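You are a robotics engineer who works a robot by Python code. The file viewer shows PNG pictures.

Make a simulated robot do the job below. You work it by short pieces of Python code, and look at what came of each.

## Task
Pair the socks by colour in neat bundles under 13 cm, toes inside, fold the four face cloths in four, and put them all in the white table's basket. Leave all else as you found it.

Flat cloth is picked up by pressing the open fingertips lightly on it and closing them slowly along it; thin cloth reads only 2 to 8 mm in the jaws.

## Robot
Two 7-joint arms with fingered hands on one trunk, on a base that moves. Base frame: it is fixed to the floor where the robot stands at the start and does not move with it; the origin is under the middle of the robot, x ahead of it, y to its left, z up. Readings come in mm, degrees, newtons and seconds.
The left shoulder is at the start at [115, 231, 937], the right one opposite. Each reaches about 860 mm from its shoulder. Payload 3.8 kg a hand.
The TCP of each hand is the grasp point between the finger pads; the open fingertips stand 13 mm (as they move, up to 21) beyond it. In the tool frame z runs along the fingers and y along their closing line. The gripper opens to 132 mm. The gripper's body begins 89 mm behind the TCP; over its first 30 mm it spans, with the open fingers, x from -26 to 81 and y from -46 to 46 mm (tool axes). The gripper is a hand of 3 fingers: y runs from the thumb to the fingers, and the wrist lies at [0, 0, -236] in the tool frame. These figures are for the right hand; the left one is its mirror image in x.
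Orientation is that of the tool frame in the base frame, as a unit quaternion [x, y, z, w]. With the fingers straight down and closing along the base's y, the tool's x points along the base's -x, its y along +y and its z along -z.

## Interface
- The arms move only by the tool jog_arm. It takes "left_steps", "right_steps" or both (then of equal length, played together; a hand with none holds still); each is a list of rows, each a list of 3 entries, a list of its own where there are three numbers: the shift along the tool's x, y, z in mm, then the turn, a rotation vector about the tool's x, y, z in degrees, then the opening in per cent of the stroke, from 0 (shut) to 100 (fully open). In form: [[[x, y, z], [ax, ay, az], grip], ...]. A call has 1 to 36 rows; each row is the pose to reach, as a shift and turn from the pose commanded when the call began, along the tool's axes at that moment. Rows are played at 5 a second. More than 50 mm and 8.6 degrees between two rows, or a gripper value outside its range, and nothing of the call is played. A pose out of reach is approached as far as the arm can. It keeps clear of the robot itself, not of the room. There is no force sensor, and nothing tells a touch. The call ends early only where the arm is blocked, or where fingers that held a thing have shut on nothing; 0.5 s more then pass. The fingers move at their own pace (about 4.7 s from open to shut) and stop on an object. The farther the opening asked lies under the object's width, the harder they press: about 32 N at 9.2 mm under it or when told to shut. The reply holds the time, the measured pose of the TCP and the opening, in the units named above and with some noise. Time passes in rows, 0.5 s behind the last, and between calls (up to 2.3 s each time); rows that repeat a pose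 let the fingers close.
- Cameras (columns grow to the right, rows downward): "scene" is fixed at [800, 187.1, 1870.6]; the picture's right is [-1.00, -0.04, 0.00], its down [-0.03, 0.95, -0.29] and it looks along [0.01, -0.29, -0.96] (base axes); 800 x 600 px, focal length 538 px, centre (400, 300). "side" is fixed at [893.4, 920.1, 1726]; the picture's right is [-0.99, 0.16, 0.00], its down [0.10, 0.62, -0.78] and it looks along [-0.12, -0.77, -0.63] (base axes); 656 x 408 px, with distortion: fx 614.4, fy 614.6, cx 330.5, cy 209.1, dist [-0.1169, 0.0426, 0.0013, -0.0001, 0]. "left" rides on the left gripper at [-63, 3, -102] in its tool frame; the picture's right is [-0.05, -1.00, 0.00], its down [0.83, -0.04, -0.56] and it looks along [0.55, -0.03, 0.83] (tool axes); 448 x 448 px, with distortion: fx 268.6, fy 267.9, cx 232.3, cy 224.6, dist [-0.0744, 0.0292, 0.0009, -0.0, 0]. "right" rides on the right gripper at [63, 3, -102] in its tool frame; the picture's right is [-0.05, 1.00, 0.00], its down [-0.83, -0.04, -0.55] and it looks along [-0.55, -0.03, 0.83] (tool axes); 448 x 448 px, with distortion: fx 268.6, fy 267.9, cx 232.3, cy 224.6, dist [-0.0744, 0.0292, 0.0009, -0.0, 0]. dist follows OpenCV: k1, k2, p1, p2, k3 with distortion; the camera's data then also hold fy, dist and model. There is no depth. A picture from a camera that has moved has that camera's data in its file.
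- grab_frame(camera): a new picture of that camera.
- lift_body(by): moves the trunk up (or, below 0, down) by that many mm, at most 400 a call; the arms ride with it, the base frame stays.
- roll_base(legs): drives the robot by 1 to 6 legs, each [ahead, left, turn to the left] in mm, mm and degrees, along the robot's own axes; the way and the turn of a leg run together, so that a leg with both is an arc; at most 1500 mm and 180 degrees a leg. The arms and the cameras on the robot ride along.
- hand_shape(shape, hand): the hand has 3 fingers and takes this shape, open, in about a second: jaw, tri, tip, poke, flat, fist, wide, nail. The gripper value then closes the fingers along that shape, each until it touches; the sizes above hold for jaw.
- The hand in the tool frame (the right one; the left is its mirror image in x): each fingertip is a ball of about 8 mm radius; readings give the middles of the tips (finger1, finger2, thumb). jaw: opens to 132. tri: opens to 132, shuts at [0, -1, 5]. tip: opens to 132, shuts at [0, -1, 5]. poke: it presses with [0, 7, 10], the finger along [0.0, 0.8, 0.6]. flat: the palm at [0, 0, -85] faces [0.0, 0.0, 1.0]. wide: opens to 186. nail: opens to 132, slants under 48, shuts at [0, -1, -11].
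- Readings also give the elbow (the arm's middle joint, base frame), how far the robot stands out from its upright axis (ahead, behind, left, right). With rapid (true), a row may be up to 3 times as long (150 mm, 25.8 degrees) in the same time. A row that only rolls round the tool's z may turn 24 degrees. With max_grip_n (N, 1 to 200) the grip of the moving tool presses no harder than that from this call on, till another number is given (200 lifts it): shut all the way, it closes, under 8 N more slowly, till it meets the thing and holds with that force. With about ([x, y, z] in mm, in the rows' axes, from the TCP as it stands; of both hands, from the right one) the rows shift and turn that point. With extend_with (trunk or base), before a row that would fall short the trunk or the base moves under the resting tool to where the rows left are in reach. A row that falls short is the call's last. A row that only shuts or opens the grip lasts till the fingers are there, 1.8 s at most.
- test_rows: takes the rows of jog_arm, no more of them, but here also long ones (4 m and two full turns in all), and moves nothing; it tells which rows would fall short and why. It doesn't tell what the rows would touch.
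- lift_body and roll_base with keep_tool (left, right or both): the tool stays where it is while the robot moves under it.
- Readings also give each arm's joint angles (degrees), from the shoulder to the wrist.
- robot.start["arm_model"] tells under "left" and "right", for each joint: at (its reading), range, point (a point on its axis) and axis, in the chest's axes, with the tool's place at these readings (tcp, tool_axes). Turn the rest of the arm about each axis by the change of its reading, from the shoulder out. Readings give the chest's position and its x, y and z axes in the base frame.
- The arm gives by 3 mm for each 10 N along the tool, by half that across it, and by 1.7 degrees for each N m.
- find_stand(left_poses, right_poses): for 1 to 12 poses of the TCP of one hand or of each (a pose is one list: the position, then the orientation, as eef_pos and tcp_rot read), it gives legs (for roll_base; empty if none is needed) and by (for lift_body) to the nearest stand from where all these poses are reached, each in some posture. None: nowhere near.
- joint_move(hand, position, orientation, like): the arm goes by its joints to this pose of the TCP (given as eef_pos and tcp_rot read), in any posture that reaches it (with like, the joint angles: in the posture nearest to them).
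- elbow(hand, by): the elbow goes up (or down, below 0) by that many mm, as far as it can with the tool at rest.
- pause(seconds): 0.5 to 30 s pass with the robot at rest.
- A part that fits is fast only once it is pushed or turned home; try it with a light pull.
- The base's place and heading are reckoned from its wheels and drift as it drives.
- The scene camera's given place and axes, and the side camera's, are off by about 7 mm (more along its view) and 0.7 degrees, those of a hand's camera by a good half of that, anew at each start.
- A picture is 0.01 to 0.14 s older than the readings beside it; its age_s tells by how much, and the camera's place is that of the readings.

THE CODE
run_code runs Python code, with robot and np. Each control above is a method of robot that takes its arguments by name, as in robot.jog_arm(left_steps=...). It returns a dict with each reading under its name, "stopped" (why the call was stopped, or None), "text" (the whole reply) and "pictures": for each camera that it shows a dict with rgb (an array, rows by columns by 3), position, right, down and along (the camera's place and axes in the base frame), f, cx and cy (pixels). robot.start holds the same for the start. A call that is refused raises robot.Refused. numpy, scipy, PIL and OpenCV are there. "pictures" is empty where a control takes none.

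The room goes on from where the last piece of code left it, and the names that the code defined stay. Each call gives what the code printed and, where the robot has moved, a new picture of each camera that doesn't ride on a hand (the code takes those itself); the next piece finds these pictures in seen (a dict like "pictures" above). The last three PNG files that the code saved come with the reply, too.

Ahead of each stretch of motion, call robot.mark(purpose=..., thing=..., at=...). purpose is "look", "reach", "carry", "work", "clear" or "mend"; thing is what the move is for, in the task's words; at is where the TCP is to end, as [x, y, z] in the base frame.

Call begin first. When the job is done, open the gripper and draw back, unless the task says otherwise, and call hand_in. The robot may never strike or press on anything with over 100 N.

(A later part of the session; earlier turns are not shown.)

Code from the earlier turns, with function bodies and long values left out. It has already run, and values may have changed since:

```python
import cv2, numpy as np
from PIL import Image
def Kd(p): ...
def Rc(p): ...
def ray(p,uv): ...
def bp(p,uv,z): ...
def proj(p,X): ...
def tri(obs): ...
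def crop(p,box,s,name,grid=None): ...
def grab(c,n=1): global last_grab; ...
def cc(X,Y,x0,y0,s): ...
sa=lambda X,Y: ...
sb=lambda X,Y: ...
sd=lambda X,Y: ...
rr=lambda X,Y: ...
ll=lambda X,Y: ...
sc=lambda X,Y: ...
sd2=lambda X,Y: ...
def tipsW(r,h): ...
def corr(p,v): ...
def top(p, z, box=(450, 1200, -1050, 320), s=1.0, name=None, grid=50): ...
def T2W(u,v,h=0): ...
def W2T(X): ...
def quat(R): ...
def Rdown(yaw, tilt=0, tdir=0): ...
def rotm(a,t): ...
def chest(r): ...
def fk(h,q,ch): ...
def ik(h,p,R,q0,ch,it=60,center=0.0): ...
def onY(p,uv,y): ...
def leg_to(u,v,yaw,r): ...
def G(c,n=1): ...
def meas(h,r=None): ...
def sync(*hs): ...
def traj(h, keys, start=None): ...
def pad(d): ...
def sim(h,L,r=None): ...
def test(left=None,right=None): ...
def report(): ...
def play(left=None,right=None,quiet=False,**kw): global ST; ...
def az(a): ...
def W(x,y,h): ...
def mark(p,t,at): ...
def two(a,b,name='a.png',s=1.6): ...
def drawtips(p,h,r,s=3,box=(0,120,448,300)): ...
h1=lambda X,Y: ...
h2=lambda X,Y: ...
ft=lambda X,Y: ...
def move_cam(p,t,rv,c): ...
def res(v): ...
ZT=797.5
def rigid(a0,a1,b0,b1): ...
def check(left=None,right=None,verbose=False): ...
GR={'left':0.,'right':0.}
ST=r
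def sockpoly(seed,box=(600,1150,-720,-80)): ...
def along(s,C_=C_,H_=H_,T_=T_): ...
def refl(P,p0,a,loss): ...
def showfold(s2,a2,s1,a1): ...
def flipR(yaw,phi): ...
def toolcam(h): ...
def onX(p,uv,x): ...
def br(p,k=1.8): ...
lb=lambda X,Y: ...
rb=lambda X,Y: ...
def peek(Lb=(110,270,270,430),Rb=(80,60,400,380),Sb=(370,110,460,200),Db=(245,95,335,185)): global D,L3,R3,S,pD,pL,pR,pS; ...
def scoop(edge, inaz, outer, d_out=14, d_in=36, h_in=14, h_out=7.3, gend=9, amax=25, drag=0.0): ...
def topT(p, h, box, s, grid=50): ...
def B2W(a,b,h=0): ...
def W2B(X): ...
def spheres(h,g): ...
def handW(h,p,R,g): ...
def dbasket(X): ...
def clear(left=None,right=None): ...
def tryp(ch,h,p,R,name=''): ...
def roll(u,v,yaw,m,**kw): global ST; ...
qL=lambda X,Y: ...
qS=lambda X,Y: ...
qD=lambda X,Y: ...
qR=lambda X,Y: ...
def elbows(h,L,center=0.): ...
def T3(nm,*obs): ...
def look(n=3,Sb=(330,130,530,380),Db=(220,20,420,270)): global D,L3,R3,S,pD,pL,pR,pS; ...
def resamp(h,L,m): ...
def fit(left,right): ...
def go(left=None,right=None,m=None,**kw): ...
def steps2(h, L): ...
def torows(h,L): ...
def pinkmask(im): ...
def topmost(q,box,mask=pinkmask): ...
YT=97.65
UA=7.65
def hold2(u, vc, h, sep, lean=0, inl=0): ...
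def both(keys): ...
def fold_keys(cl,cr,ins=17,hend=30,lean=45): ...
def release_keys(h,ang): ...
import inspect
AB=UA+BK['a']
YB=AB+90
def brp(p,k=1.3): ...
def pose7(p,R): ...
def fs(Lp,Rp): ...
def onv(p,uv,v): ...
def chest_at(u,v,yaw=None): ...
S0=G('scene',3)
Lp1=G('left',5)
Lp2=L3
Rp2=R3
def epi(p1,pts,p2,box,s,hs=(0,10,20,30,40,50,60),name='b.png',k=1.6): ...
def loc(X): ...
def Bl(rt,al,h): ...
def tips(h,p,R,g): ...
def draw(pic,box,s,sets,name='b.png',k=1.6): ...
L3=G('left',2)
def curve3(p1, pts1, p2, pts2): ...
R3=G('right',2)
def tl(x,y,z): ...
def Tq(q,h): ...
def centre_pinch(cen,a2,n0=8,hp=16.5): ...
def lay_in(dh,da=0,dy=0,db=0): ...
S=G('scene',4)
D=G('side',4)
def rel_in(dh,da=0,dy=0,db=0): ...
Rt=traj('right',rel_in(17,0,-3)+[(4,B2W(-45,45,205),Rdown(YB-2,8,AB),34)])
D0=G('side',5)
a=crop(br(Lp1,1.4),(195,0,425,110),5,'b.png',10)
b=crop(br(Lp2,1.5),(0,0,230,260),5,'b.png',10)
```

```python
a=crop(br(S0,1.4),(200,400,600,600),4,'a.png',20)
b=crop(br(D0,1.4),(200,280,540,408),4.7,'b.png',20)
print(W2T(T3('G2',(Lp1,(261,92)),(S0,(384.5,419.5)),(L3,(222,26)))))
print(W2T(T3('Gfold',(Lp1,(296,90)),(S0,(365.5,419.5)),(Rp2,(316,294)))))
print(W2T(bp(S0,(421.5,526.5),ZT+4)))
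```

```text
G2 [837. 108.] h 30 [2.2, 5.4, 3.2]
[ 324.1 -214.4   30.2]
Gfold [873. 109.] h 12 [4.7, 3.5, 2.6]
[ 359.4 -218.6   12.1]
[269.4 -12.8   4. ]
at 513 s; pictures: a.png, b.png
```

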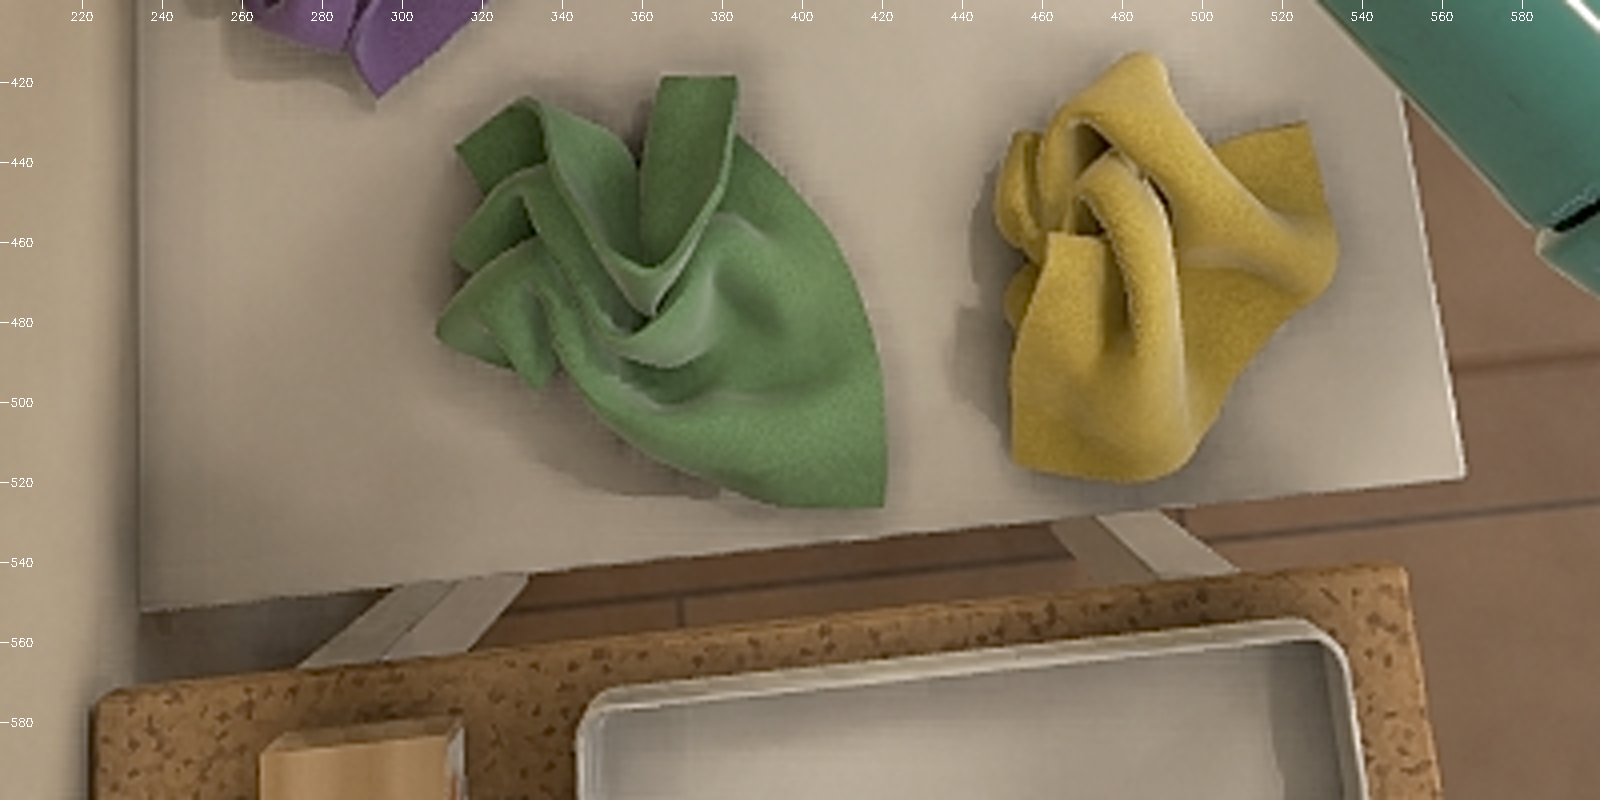

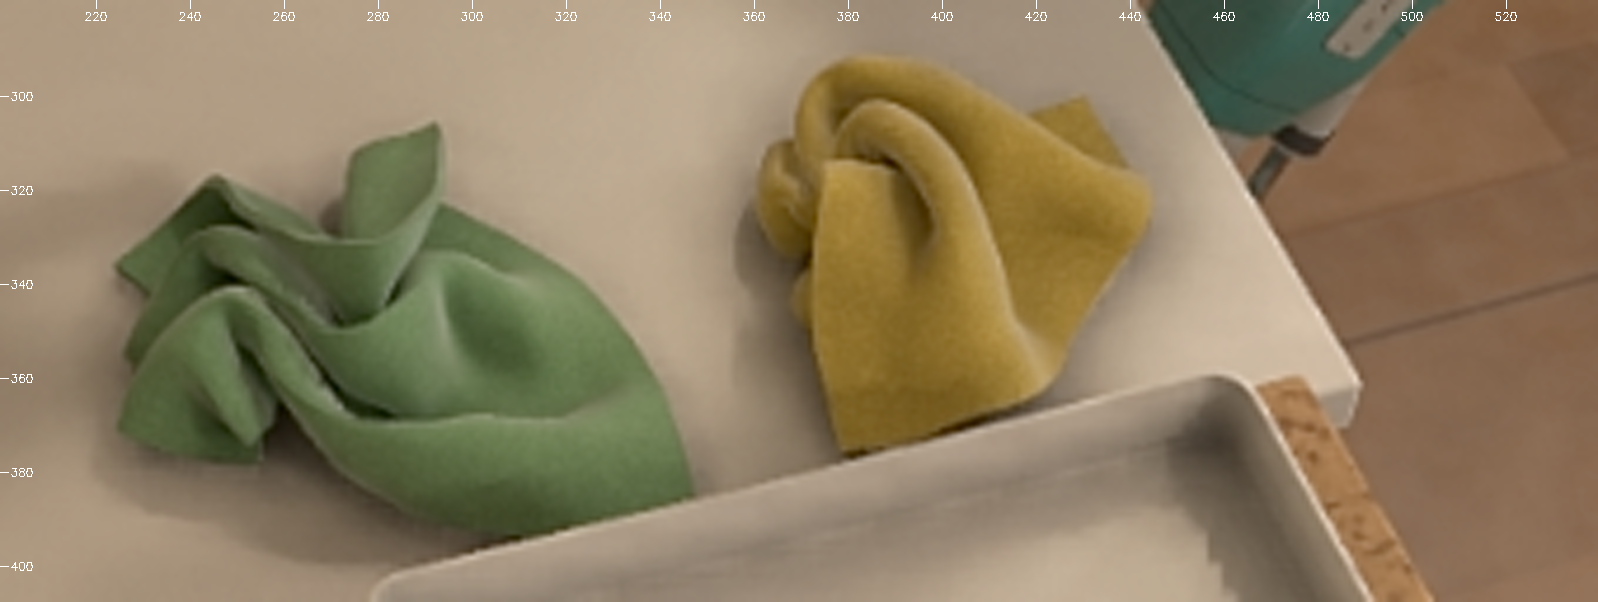

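```python
print(W2T(T3('tray near corner',(S0,(527,555)),(D0,(460,360)))))
print(W2T(T3('tray far corner',(S0,(348,574)),(D0,(282,403)))))
print(W2T(T3('cart corner',(S0,(551,541)),(D0,(477,359.5)))))
ch=chest(ST)
for yw in (97,):
    tryp(ch,'left',T2W(298,-35,16),Rdown(yw),'G1')
for ln,td in [(15,53),(20,53),(25,60),(25,80),(30,80),(35,90)]:
    tryp(ch,'right',T2W(335,-198,22),Rdown(270,ln,td),f'G2 {ln} {td}')
print(np.round(spheres('left',30),0))
```

```text
tray near corner [579. 330.] h 91 [2.8, 2.8]
[97.3 40.1 91.3]
tray far corner [879. 369.] h 95 [1.0, 1.0]
[399.9  38.7  94.8]
cart corner [532. 310.] h 57 [0.8, 0.8]
[48.6 26.4 57.4]
   G1            left   err    0 q [ 99.  98. -88.  96. -79.  71.  19.] elbow h 344
   G2 15 53      right  err    7 q [ 125.  -18.  -83.   17.  -86.   70. -111.] elbow h 272
   G2 20 53      right  err    0 q [ 124.  -10.  -86.   35.  -90.   64. -100.] elbow h 280
   G2 25 60      right  err    0 q [122.  -3. -86.  48. -94.  58. -92.] elbow h 281
   G2 25 80      right  err    0 q [ 120.   -2.  -82.   43.  -86.   58. -102.] elbow h 271
   G2 30 80      right  err    0 q [118.   2. -83.  52. -89.  52. -97.] elbow h 267
   G2 35 90      right  err    0 q [ 114.    5.  -79.   53.  -85.   49. -103.] elbow h 252
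[[ -12.   23.    5.    8.]
 [ -12.   30.   -4.    8.]
 [ -12.   36.  -14.    9.]
 [ -12.   42.  -30.   10.]
 [ -12.   47.  -45.   10.]
 [ -12.   40.  -68.   11.]
 [  12.   23.    5.    8.]
 [  12.   30.   -4.    8.]
 [  12.   36.  -14.    9.]
 [  12.   42.  -30.   10.]
 [  12.   47.  -45.   10.]
 [  12.   40.  -68.   11.]
 [  -0.  -23.    5.    8.]
 [  -0.  -30.   -4.    8.]
 [  -0.  -36.  -14.    9.]
 [  -0.  -43.  -30.   10.]
 [  -0.  -50.  -45.   10.]
 [  -0.  -42.  -68.   11.]
 [  -0.  -22. -112.   27.]
 [  -0.  -13. -140.   33.]
 [  -0.    0. -112.   27.]
 [  -0.    0. -140.   33.]
 [  -0.   22. -112.   27.]
 [  -0.   13. -140.   33.]
 [  -0.    0. -170.   40.]
 [  -0.    0. -200.   42.]
 [  -0.    0. -236.   45.]
 [ -45.    0. -118.   13.]
 [ -66.    3. -108.   19.]
 [  42.    0. -125.   15.]
 [  42.    0. -145.   15.]]
at 513 s; pictures: none, as the robot has not moved
```

```python
def dcart(h,L):
    m=1e9
    for p,R,g in L:
        X,r_=handW(h,p,R,g); t=W2T(X)
        for v0,h0 in ((24,59),(36,97)):
            d=np.hypot(np.maximum(v0-t[:,1],0),np.maximum(t[:,2]-h0,0))-r_; m=min(m,d.min())
    return round(m,1)
RG2=Rdown(268,25,68)
Lt=traj('left',[(9,T2W(292,-150,150),Rdown(0),30),(12,T2W(296,-42,88),Rdown(YT-180),30)])
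Rt=traj('right',[(8,T2W(300,-750,215),Rdown(160,10,40),36),(7,T2W(320,-420,175),Rdown(225,18,58),36),(6,T2W(325,-222,98),RG2,36)])
Lt,Rt=fit(Lt,Rt); print(dcart('left',Lt))
elbows('left',Lt);elbows('right',Rt)
r=go(Lt,Rt,('reach','green face cloth'))
look(3,(300,380,480,560),(200,240,400,408))
```

```text
resampled 21 -> 23
51.1
left lowest elbow 22 [  8.2  32.4 357.4] [ 102.  101.  -79.   98.  -77.   82. -160.] max err 0.0
right lowest elbow 22 [ 197.2 -596.9  293.4] [ 121.    5.  -70.   61. -101.   70.  -89.] max err 0.0
clear {'basket': (90.8, 1, 'right'), 'table': (75.0, 22, 'left'), 'knuckle': (93.0, 22, 'left'), 'wall': (241.1, 12, 'right'), 'hands': (61.0, 22)}
left T [295.6 -42.1  88.5] W [786.1 275.4 886. ] err [-0.4 -0.2  0.5] rot 0.2 w 30.2 tips [[-12.5, 23.1, 6.1], [11.9, 23.6, 4.7], [-0.6, -24.2, 3.9]] q [ 100.  101.  -76.   98.  -78.   83. -160.] elb [491.1, 311.1, 1151.8]
right T [ 326.3 -222.    97.9] W [840.5 101.2 895.4] err [ 1.3  0.2 -0.1] rot 0.4 w 34.6 tips [[11.2, 25.1, 5.6], [-12.5, 26.1, 5.4], [-0.4, -26.7, 4.4]] q [ 122.    6.  -71.   60. -100.   70.  -89.] elb [762.1, -287.0, 1092.9]
t 517.6 chest [413.7, -237.7, 1077.7]
at 518 s; pictures: scene, side, a.png, b.png
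```

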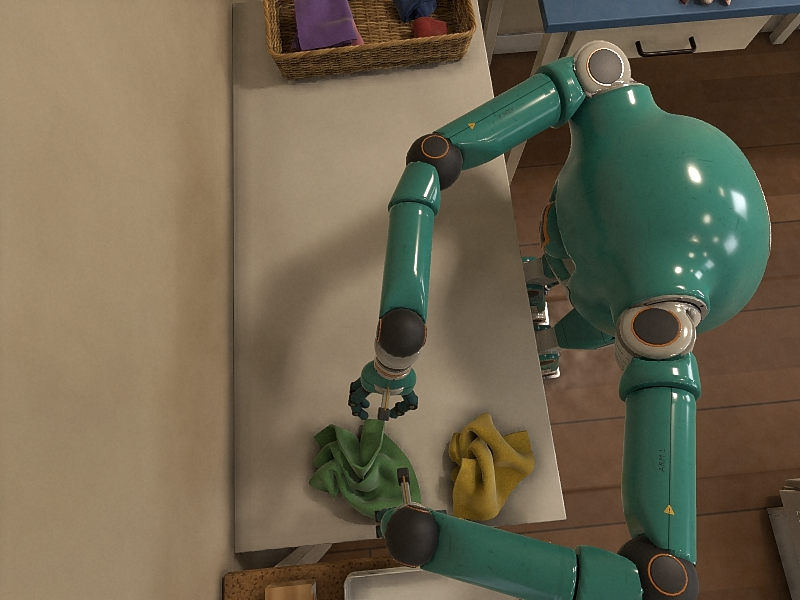

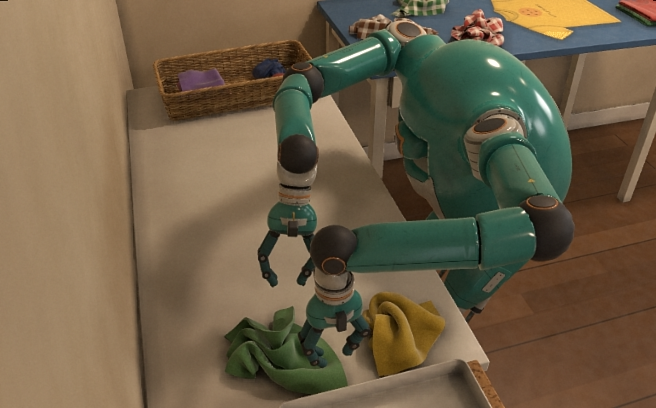

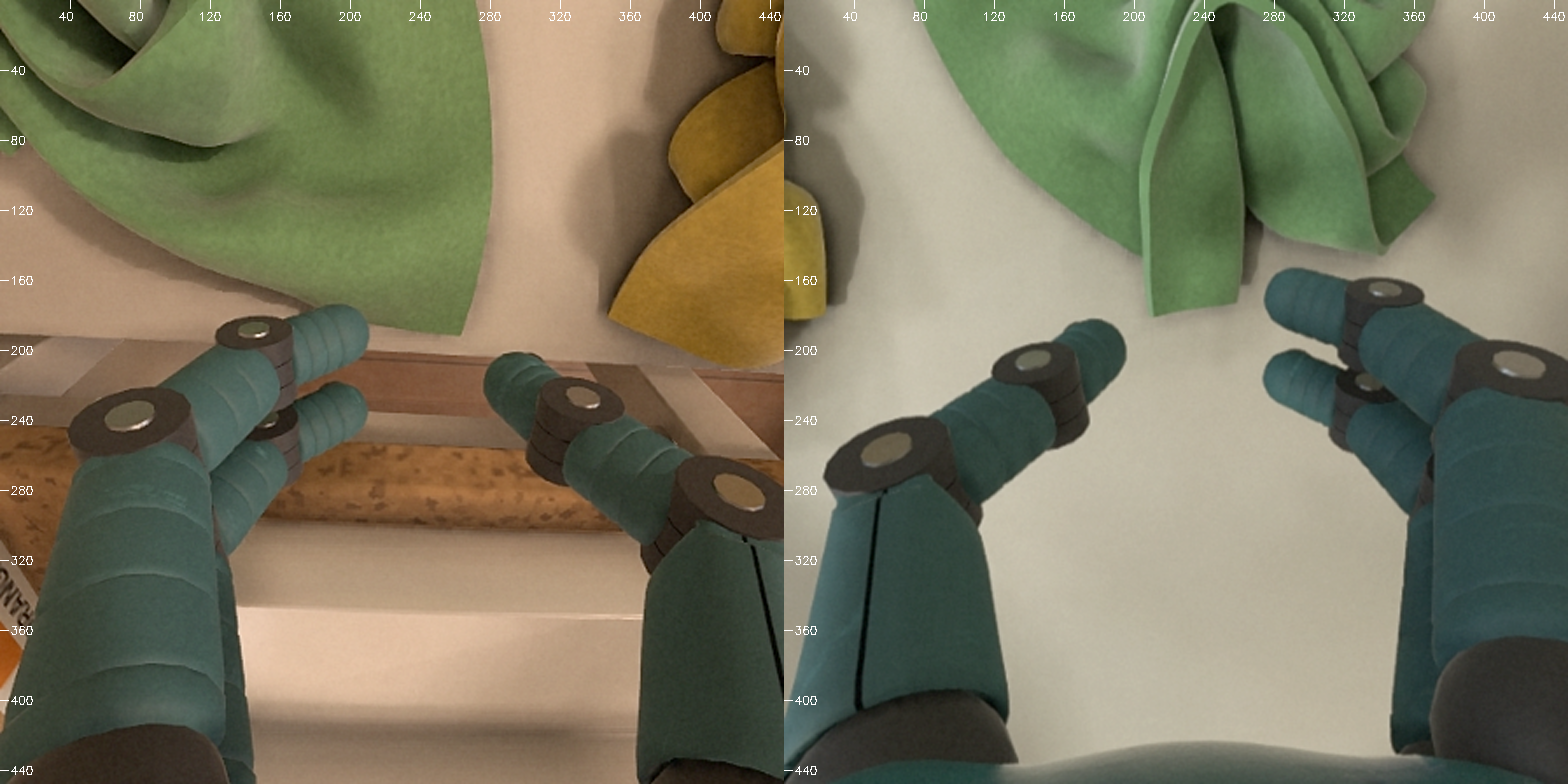

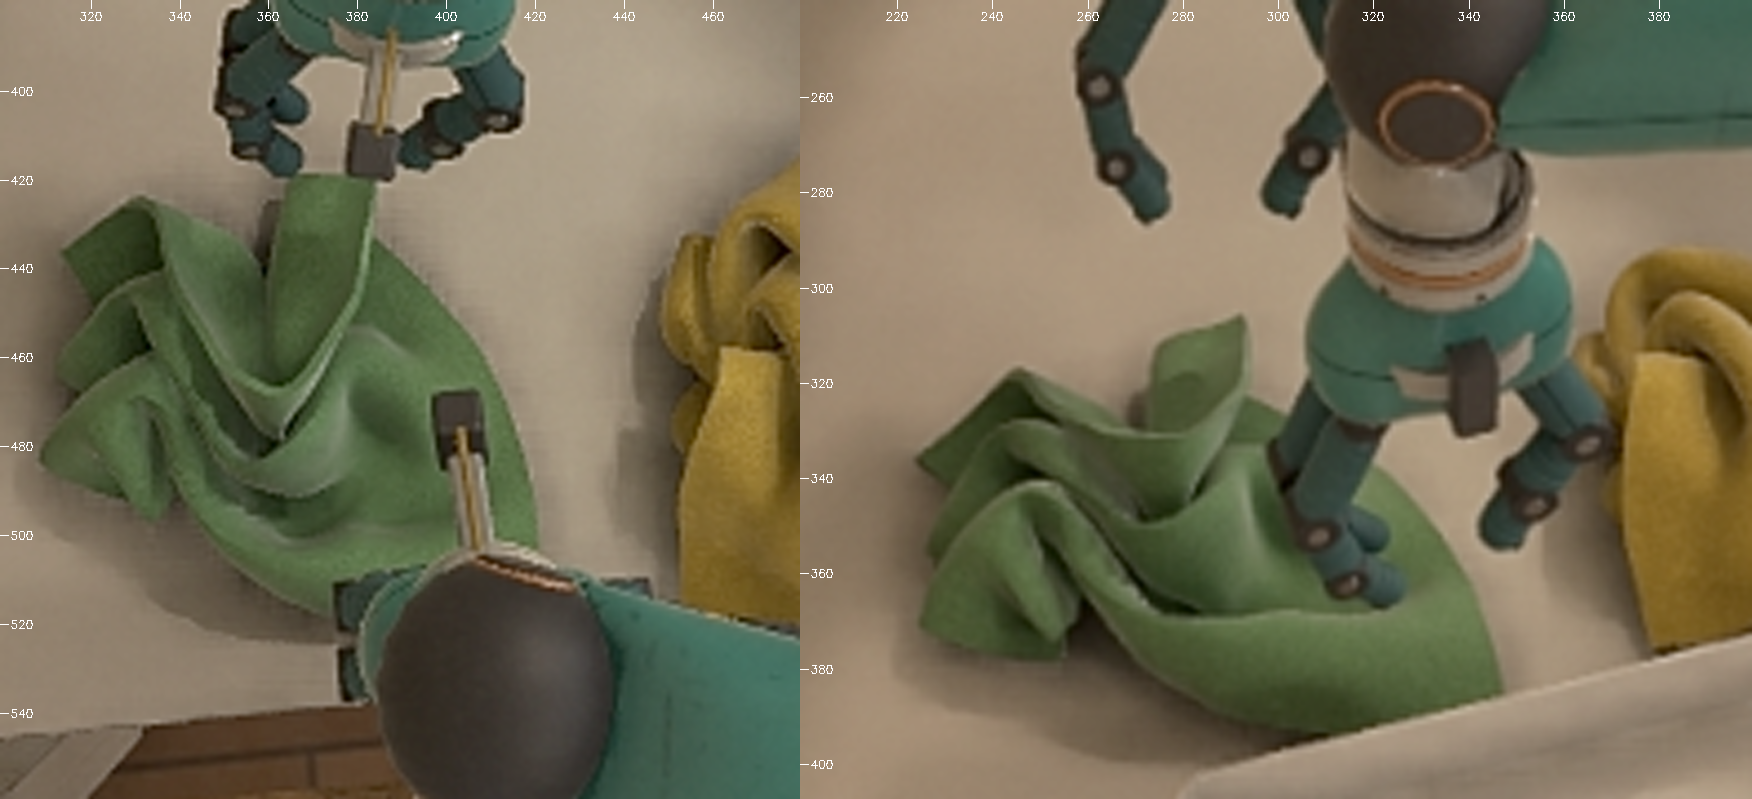

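```python
Lg=G('left',4); Rg=G('right',4)
print('G1',W2T(T3('G1',(Lg,(264,191)),(S0,(421.5,526.5)))))
for uv in [(264,191),(274,155),(281,120),(281,80),(230,188),(200,183),(150,165)]: print(uv,W2T(bp(Lg,uv,ZT+6)))
print('G2',W2T(T3('G2',(Rg,(211,181)),(S0,(384.5,419.5)),(Lp1,(261,92)))), W2T(bp(Rg,(211,181),ZT+30)))
print('fold',W2T(T3('f',(Rg,(259,172)),(S0,(365.5,419.5)),(Lp1,(296,90)))), W2T(bp(Rg,(259,172),ZT+12)))
hm=curve3(Rg,[(208,160),(206,140),(206,100),(216,55)],Lp1,[(261,92),(264,70),(269,45),(275,22),(287,0)])
pl=T2W(300.5,-40,16); Rl=Rdown(YT-180+4)
pr=T2W(333,-197,30)
draw(Lg,(140,80,320,230),5,[((255,255,0),tips('left',pl,Rl,30),8)],'a.png',1.3)
draw(Rg,(150,60,330,210),5,[((255,255,0),tips('right',pr,RG2,36),8),((0,255,255),tips('right',T2W(351,-197,37),RG2,3),8)],'b.png',1.3)
print([W2T(x) for x in tips('right',pr,RG2,36)])
```

```text
G1 [758. 303.] h -7 [2.5, 2.5]
G1 [271.5 -10.8  -7.4]
(264, 191) [276.  -16.6   6. ]
(274, 155) [272.1 -45.2   6. ]
(281, 120) [270.6 -69.3   6. ]
(281, 80) [274.  -93.2   6. ]
(230, 188) [302.  -17.9   6. ]
(200, 183) [324.5 -21.    6. ]
(150, 165) [360.4 -33.7   6. ]
G2 [832. 112.] h 63 [1.2, 2.1, 0.9]
G2 [ 319.4 -210.3   63.5] [ 320.9 -212.4   30. ]
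f [868. 112.] h 39 [1.9, 1.6, 1.9]
fold [ 354.6 -214.8   39. ] [ 358.8 -215.5   12. ]
(208, 160) [ 320.5 -200.1   69.4] [0.0, 0.0]
(206, 140) [ 321.9 -190.4   74.1] [0.0, 0.0]
(206, 100) [ 326.6 -172.6   78.6] [0.0, 0.0]
(216, 55) [ 334.7 -157.1   87.2] [0.5, 0.5]
[array([ 360.8, -189.2,   33.7]), array([ 357.8, -211. ,   24.2]), array([ 308.2, -190.3,   22.4])]
at 518 s; pictures: a.png, b.png
```

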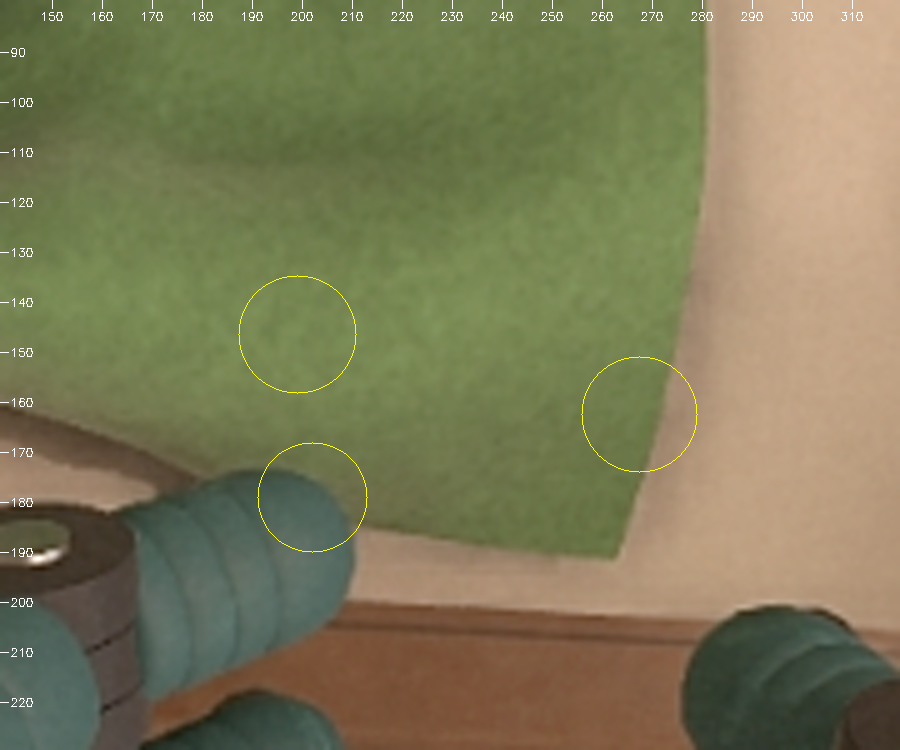

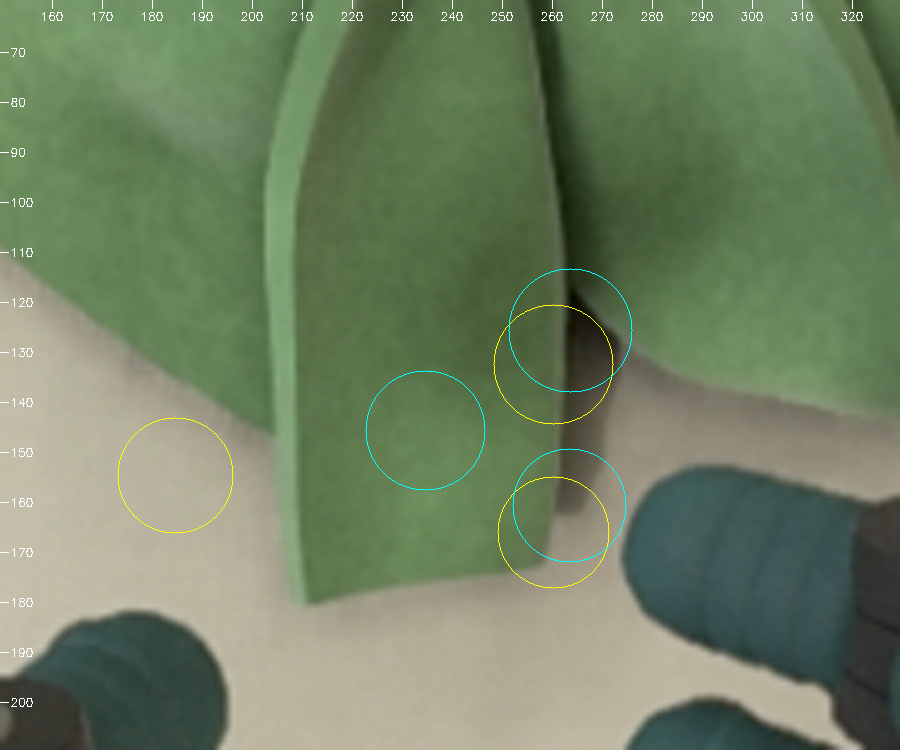

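```python
for obs in [((Rg,(211,181)),(D0,(292.5,305.5))),((S0,(384.5,419.5)),(D0,(292.5,305.5))),((Rg,(211,181)),(L3 if False else Lp1,(261,92)),(D0,(292.5,305.5)))]:
    print(W2T(T3('G2',*obs)))
print(W2T(T3('fold',(Rg,(259,172)),(D0,(274.5,313)))))
print(W2T(T3('fold',(Rg,(259,172)),(Rp2,(316,294)))))
hm=curve3(Rg,[(208,160),(206,140),(206,100),(216,55)],D0,[(292.5,305.5),(293.5,315),(293,323),(289,333),(283,343),(277,348)])
```

```text
G2 [834. 110.] h 29 [0.6, 0.6]
[ 321.5 -212.6   28.9]
G2 [834. 111.] h 30 [1.2, 1.2]
[ 321.2 -211.2   30.3]
G2 [836. 109.] h 30 [2.4, 3.7, 1.4]
[ 323.  -213.5   29.8]
fold [871. 112.] h 15 [0.1, 0.1]
[ 358.1 -215.4   15.4]
fold [871. 111.] h 8 [1.3, 1.3]
[ 358.3 -215.9    8.4]
(208, 160) [ 323.7 -197.8   18.5] [0.5, 0.5]
(206, 140) [ 325.6 -185.9   33.5] [1.1, 1.1]
(206, 100) [ 329.8 -166.6   54. ] [0.8, 0.8]
(216, 55) [ 341.8 -141.9   48.8] [0.0, 0.0]
at 518 s; pictures: none, as the robot has not moved
```

```python
pl=T2W(303.5,-40,23); Rl=Rdown(YT-180+3)
pr=T2W(332,-198,30)
Lt=traj('left',[(6,pl,Rl,30)]); Rt=traj('right',[(3,T2W(328,-206,58),RG2,36),(3,pr,RG2,36)])
print(dcart('left',Lt))
r=go(Lt,Rt,('reach','green face cloth'))
peek((130,100,350,320),(130,80,350,300),(340,400,430,490),(250,280,340,370))
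```

```text
39.9
clear {'basket': (701.8, 0, 'right'), 'table': (10.0, 5, 'left'), 'knuckle': (28.0, 5, 'left'), 'wall': (236.1, 5, 'right'), 'hands': (38.9, 5)}
left T [303.5 -40.1  23.6] W [793.6 278.5 821.1] err [-0.  -0.1  0.6] rot 0.3 w 30.2 tips [[-12.5, 23.1, 6.1], [11.9, 23.6, 4.7], [-0.6, -24.2, 3.9]] q [  96.   97.  -82.   96.  -80.   74. -157.] elb [508.0, 311.0, 1137.0]
right T [ 333.1 -198.    30. ] W [844.  125.9 827.5] err [1.1 0.1 0. ] rot 0.2 w 34.6 tips [[11.2, 25.1, 5.6], [-12.5, 26.1, 5.4], [-0.4, -26.7, 4.4]] q [ 117.   -3.  -74.   48. -102.   64.  -94.] elb [738.1, -257.0, 1057.0]
t 519.3 chest [413.3, -237.8, 1079.1]
at 519 s; pictures: scene, side, a.png, b.png
```

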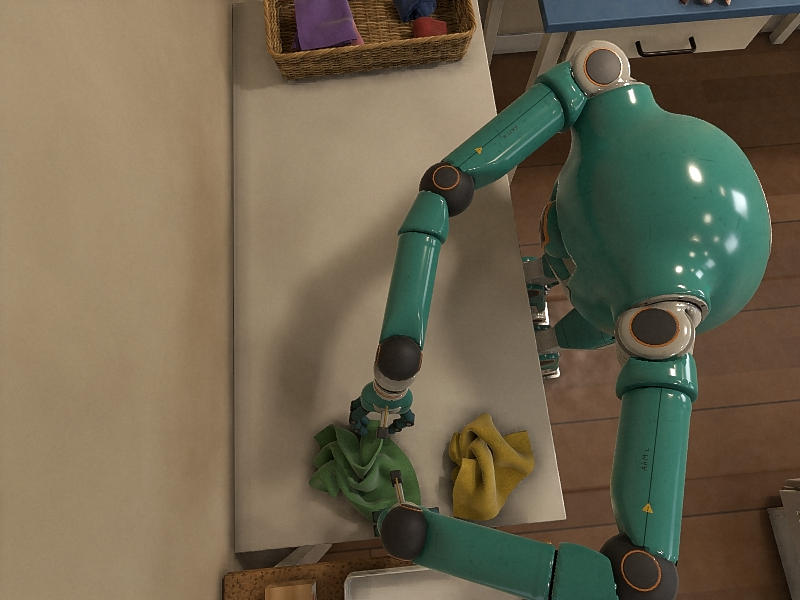

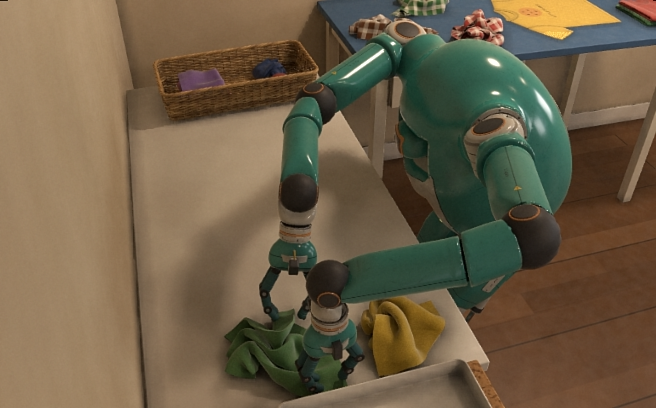

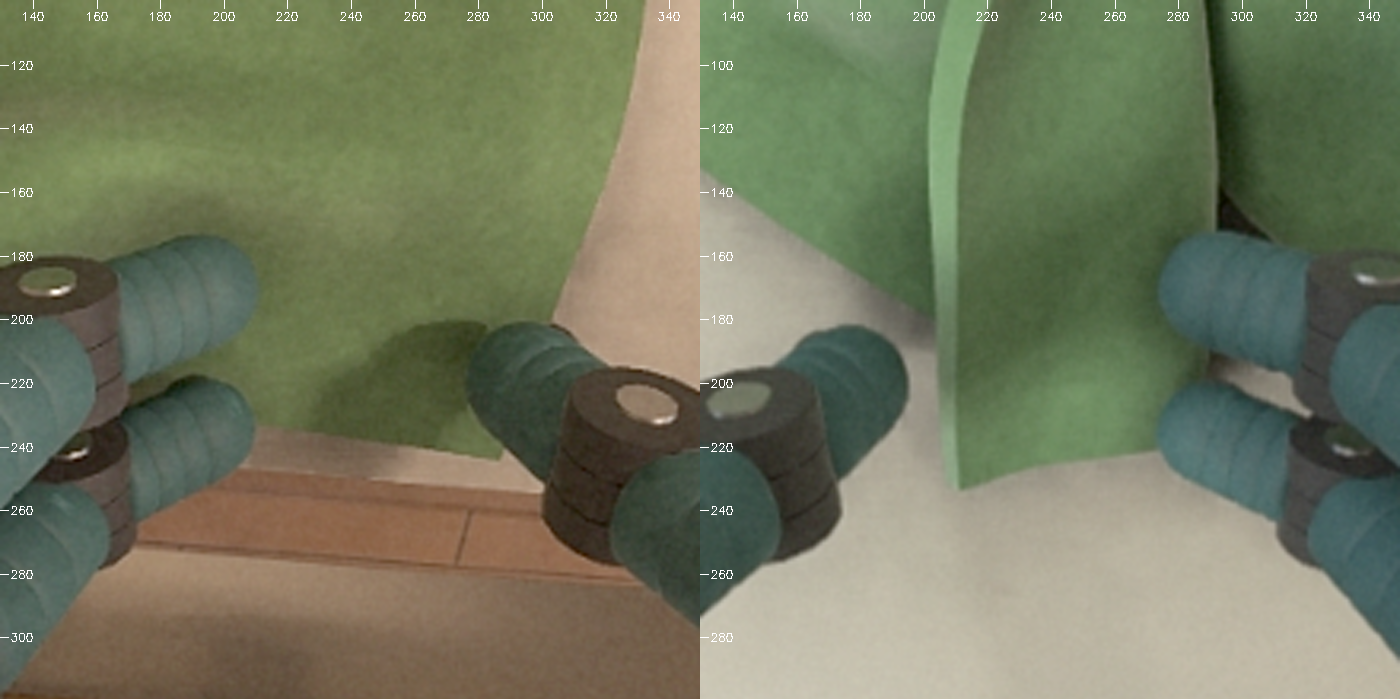

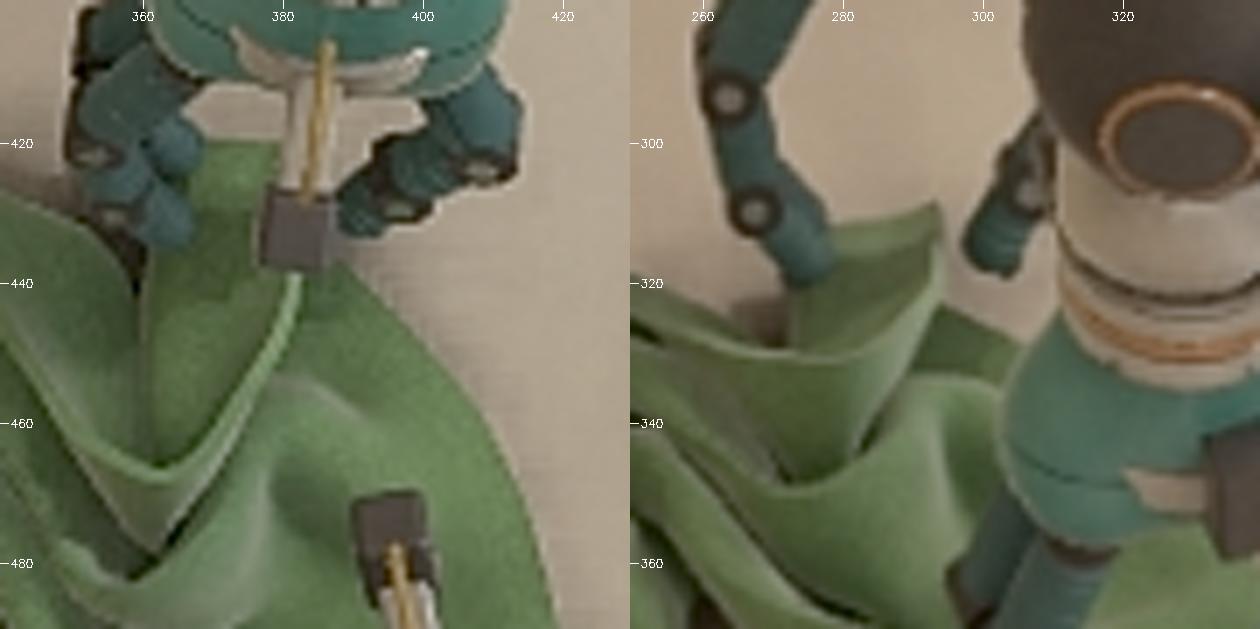

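```python
X=T3('G1',(Lg,(264,191)),(L3,(287,244))); print(W2T(X))
for uv in [(287,244),(303,200),(320,160),(212,234)]: print(uv,W2T(bp(L3,uv,X[2])))
print([W2T(x) for x in tips('left',pl,Rl,30)])
X=T3('G2',(Rg,(211,181)),(R3,(211,233))); print(W2T(X))
```

```text
G1 [764. 297.] h 8 [0.3, 0.3]
[276.7 -17.5   8.3]
(287, 244) [276.9 -17.3   8.3]
(303, 200) [274.8 -45.2   8.3]
(320, 160) [272.  -66.3   8.3]
(212, 234) [318.3 -20.2   8.3]
[array([325.8, -26.8,  17.7]), array([327.1, -50.8,  17.7]), array([280. , -41.2,  18.8])]
G2 [833. 110.] h 15 [1.6, 1.6]
[ 320.  -212.4   14.8]
at 519 s; pictures: none, as the robot has not moved
```

```python
Rl=Rdown(YT-180+3,1.4,UA); pl=T2W(303.8,-40,17.2)
Lt=traj('left',[(2,pl,Rl,30)])+[(pl,Rl,float(g)) for g in list(np.linspace(30,0,8)[1:])+[0,0,0]]
Rt=traj('right',[(1,T2W(333,-198,29),RG2,33),(4,T2W(342,-198,30),RG2,15),(4,T2W(349,-198.5,36),RG2,0),(3,None,None,0)])
r=go(Lt,Rt,('reach','green face cloth'))
peek((130,100,350,320),(130,80,350,300),(340,400,430,490),(250,280,340,370))
```

```text
clear {'basket': (706.5, 5, 'right'), 'table': (3.6, 1, 'left'), 'knuckle': (21.3, 1, 'left'), 'wall': (228.4, 11, 'right'), 'hands': (39.9, 0)}
STOPPED stopped in row 12 (left hand): the held thing left the tool; the commanded pose is now the measured one 
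 time_s: 522.1
left_eef_pos: [794.1, 278.0, 816.4]
left_tcp_rot: [0.64, 0.768, 0.007, 0.008]
left_width: 0.0
left_shape: jaw
left_fingertips: [[-12.5, 3.1, 5.6], [11.8, 2.9, 5.1], [-0.7, -2.9, 4.0]]
left_joint angles: [95.2, 98.0, -82.5, 96.9, -80.1, 71.2, -157.0]
left_elbow: [503.9, 312.0, 1137.9]
right_eef_pos: [861.1, 127.8, 834.2]
right_tcp_rot: [0.703, 0.677, 0.199, -0.086]
right_width: 9.6
right_shape: jaw
right_fingertips: [[12.2, 6.4, 3.0], [-12.5, 7.0, 2.6], [-0.1, -4.5, -1.0]]
right_joint angles: [118.0, -4.4, -72.6, 41.5, -100.4, 63.6, -98.8]
right_elbow: [732.0, -249.0, 1061.2]
left joints allow a turn about the tool's z of: [10.0, -330.0]
right joints allow a turn about the tool's z of: [270.0, -70.0]
trunk travel left (down, up): [-379.0, 102.0]
robot x, y, heading: [375.2, -241.3, 7.7]
stands out: [580.0, 280.0, 600.0, 320.0]
chest position: [413.3, -237.8, 1079.1]
chest axes: [[0.8887, 0.119, -0.4428], [-0.1327, 0.9912, 0.0001], [0.4389, 0.0587, 0.8966]]
stopped in row 12 (left hand): the held thing left the tool; the commanded pose is now the measured one
left T [303.9 -40.6  18.9] W [794.1 278.  816.4] err [ 0.2 -0.6  1.7] rot 0.3 w 0.0 tips [[-12.5, 3.1, 5.6], [11.8, 2.9, 5.1], [-0.7, -2.9, 4.0]] q [  95.   98.  -82.   97.  -80.   71. -157.] elb [503.9, 312.0, 1137.9]
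right T [ 350.3 -198.4   36.7] W [861.1 127.8 834.2] err [1.3 0.3 0.7] rot 0.3 w 9.6 tips [[12.2, 6.4, 3.0], [-12.5, 7.0, 2.6], [-0.1, -4.5, -1.0]] q [ 118.   -4.  -73.   42. -100.   64.  -99.] elb [732.0, -249.0, 1061.2]
t 522.1 chest [413.3, -237.8, 1079.1]
Traceback (most recent call last):
  File "code217", line 4, in <module>
    r=go(Lt,Rt,('reach','green face cloth'))
  File "code141", line 14, in go
    left,right=fit(left,right); return _go(left,right,m,**kw)
                                       ~~~^^^^^^^^^^^^^^^^^^^
  File "code44", line 44, in go
    return play(left,right,**kw)
  File "code13", line 62, in play
    print('STOPPED',r['stopped'],'\n',r['text']); report(); sync(*d); raise RuntimeError('stopped')
                                                                      ^^^^^^^^^^^^^^^^^^^^^^^^^^^^^
RuntimeError: stopped
at 522 s; pictures: scene, side
```

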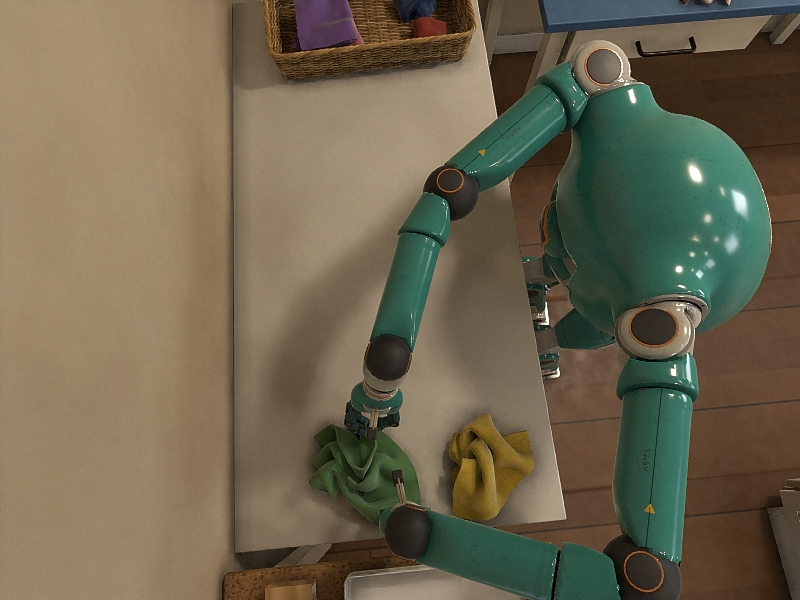

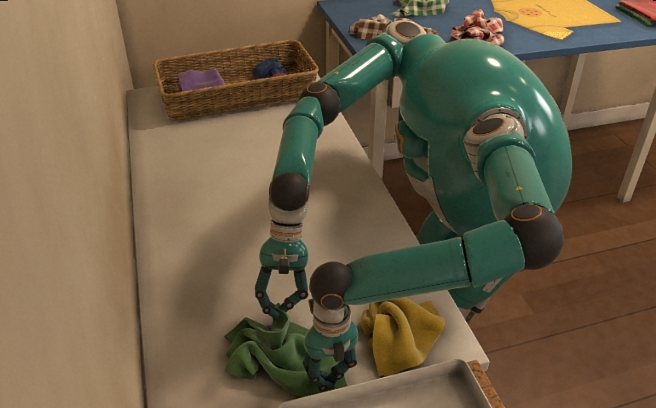

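```python
peek((130,100,350,320),(130,80,350,300),(340,400,430,490),(250,280,340,370))
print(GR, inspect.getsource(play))
```

```text
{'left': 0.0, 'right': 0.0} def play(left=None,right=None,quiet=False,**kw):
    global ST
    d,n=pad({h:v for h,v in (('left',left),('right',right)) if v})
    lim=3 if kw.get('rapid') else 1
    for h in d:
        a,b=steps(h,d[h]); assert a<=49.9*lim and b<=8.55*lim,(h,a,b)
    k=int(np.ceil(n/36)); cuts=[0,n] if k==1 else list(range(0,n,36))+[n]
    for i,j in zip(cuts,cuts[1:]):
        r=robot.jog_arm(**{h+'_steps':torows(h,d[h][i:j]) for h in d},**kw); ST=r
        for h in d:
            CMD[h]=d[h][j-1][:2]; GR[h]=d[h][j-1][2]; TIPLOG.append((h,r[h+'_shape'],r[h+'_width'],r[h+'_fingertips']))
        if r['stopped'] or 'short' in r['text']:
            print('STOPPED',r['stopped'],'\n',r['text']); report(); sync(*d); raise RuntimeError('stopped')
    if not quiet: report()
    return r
at 522 s; pictures: a.png, b.png
```

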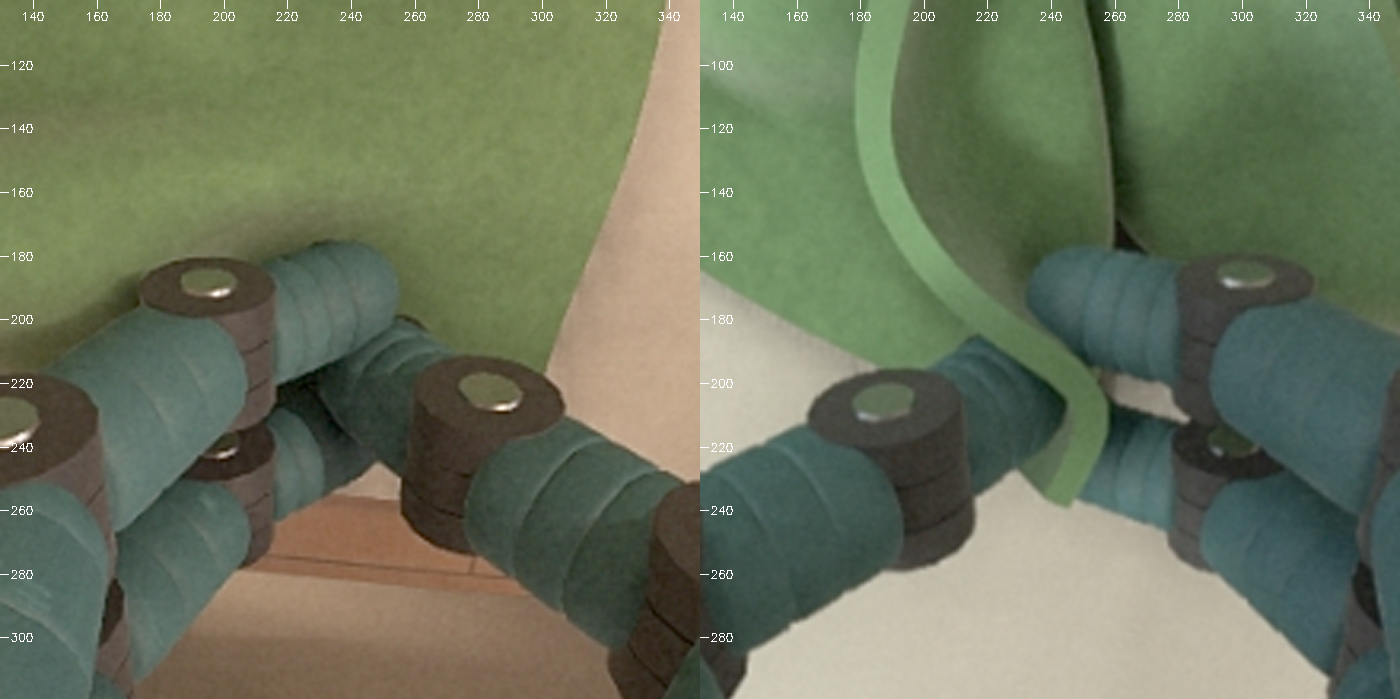

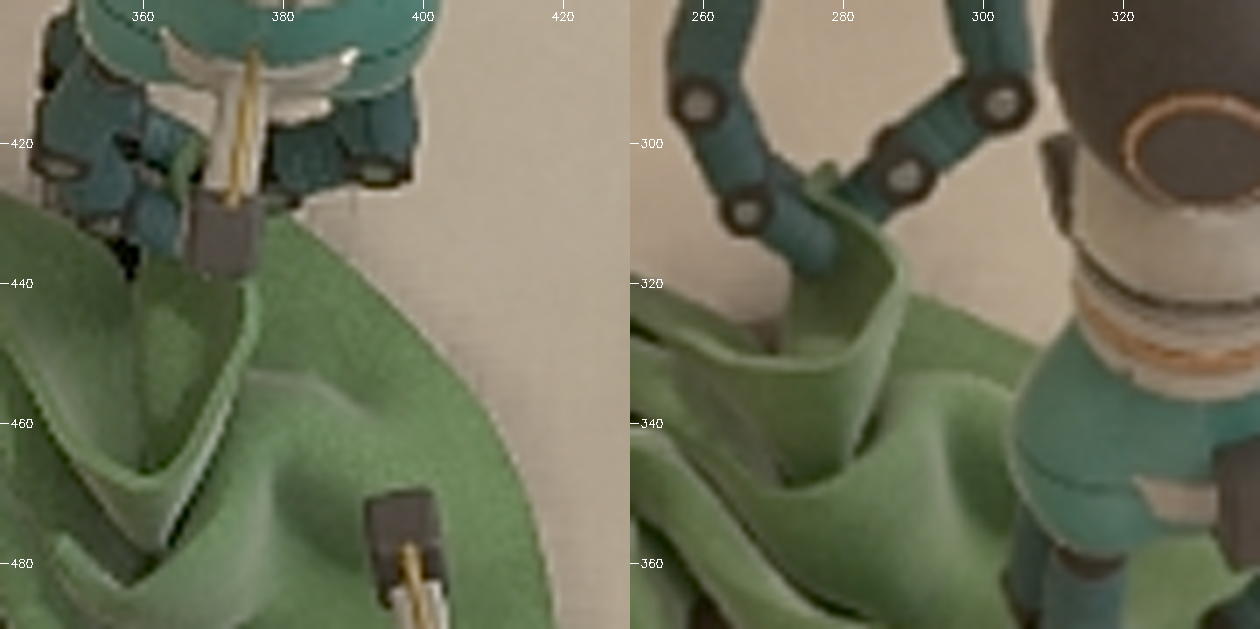

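```python
pl=T2W(305.5,-40.5,14.3)
Lt=traj('left',[(2,T2W(304,-40.5,24),Rl,8),(5,T2W(305.5,-40.5,24),Rl,34),(3,pl,Rl,34)])
r=go(Lt,None,('mend','green face cloth','left'))
peek((130,100,350,320),(130,80,350,300),(340,400,430,490),(270,318,360,408))
```

```text
clear {'basket': (707.6, 9, 'right'), 'table': (0.7, 9, 'left'), 'knuckle': (18.4, 9, 'left'), 'wall': (227.3, 0, 'right'), 'hands': (45.1, 6)}
left T [305.6 -40.6  17.2] W [795.8 278.2 814.7] err [ 0.1 -0.1  2.9] rot 0.3 w 33.8 tips [[-11.4, 24.8, 5.1], [12.0, 24.6, 4.9], [-0.6, -26.6, 3.4]] q [  95.   98.  -82.   96.  -80.   71. -157.] elb [505.9, 311.2, 1136.1]
right T [ 350.1 -198.7   37. ] W [860.9 127.5 834.5] err [-0.2 -0.3  0.3] rot 0.0 w 9.6 tips [[12.2, 6.4, 3.0], [-12.5, 7.0, 2.6], [-0.1, -4.5, -1.0]] q [ 118.   -4.  -73.   42. -100.   64.  -99.] elb [732.0, -249.0, 1061.2]
t 525.6 chest [412.9, -238.2, 1079.2]
at 526 s; pictures: scene, side, a.png, b.png
```

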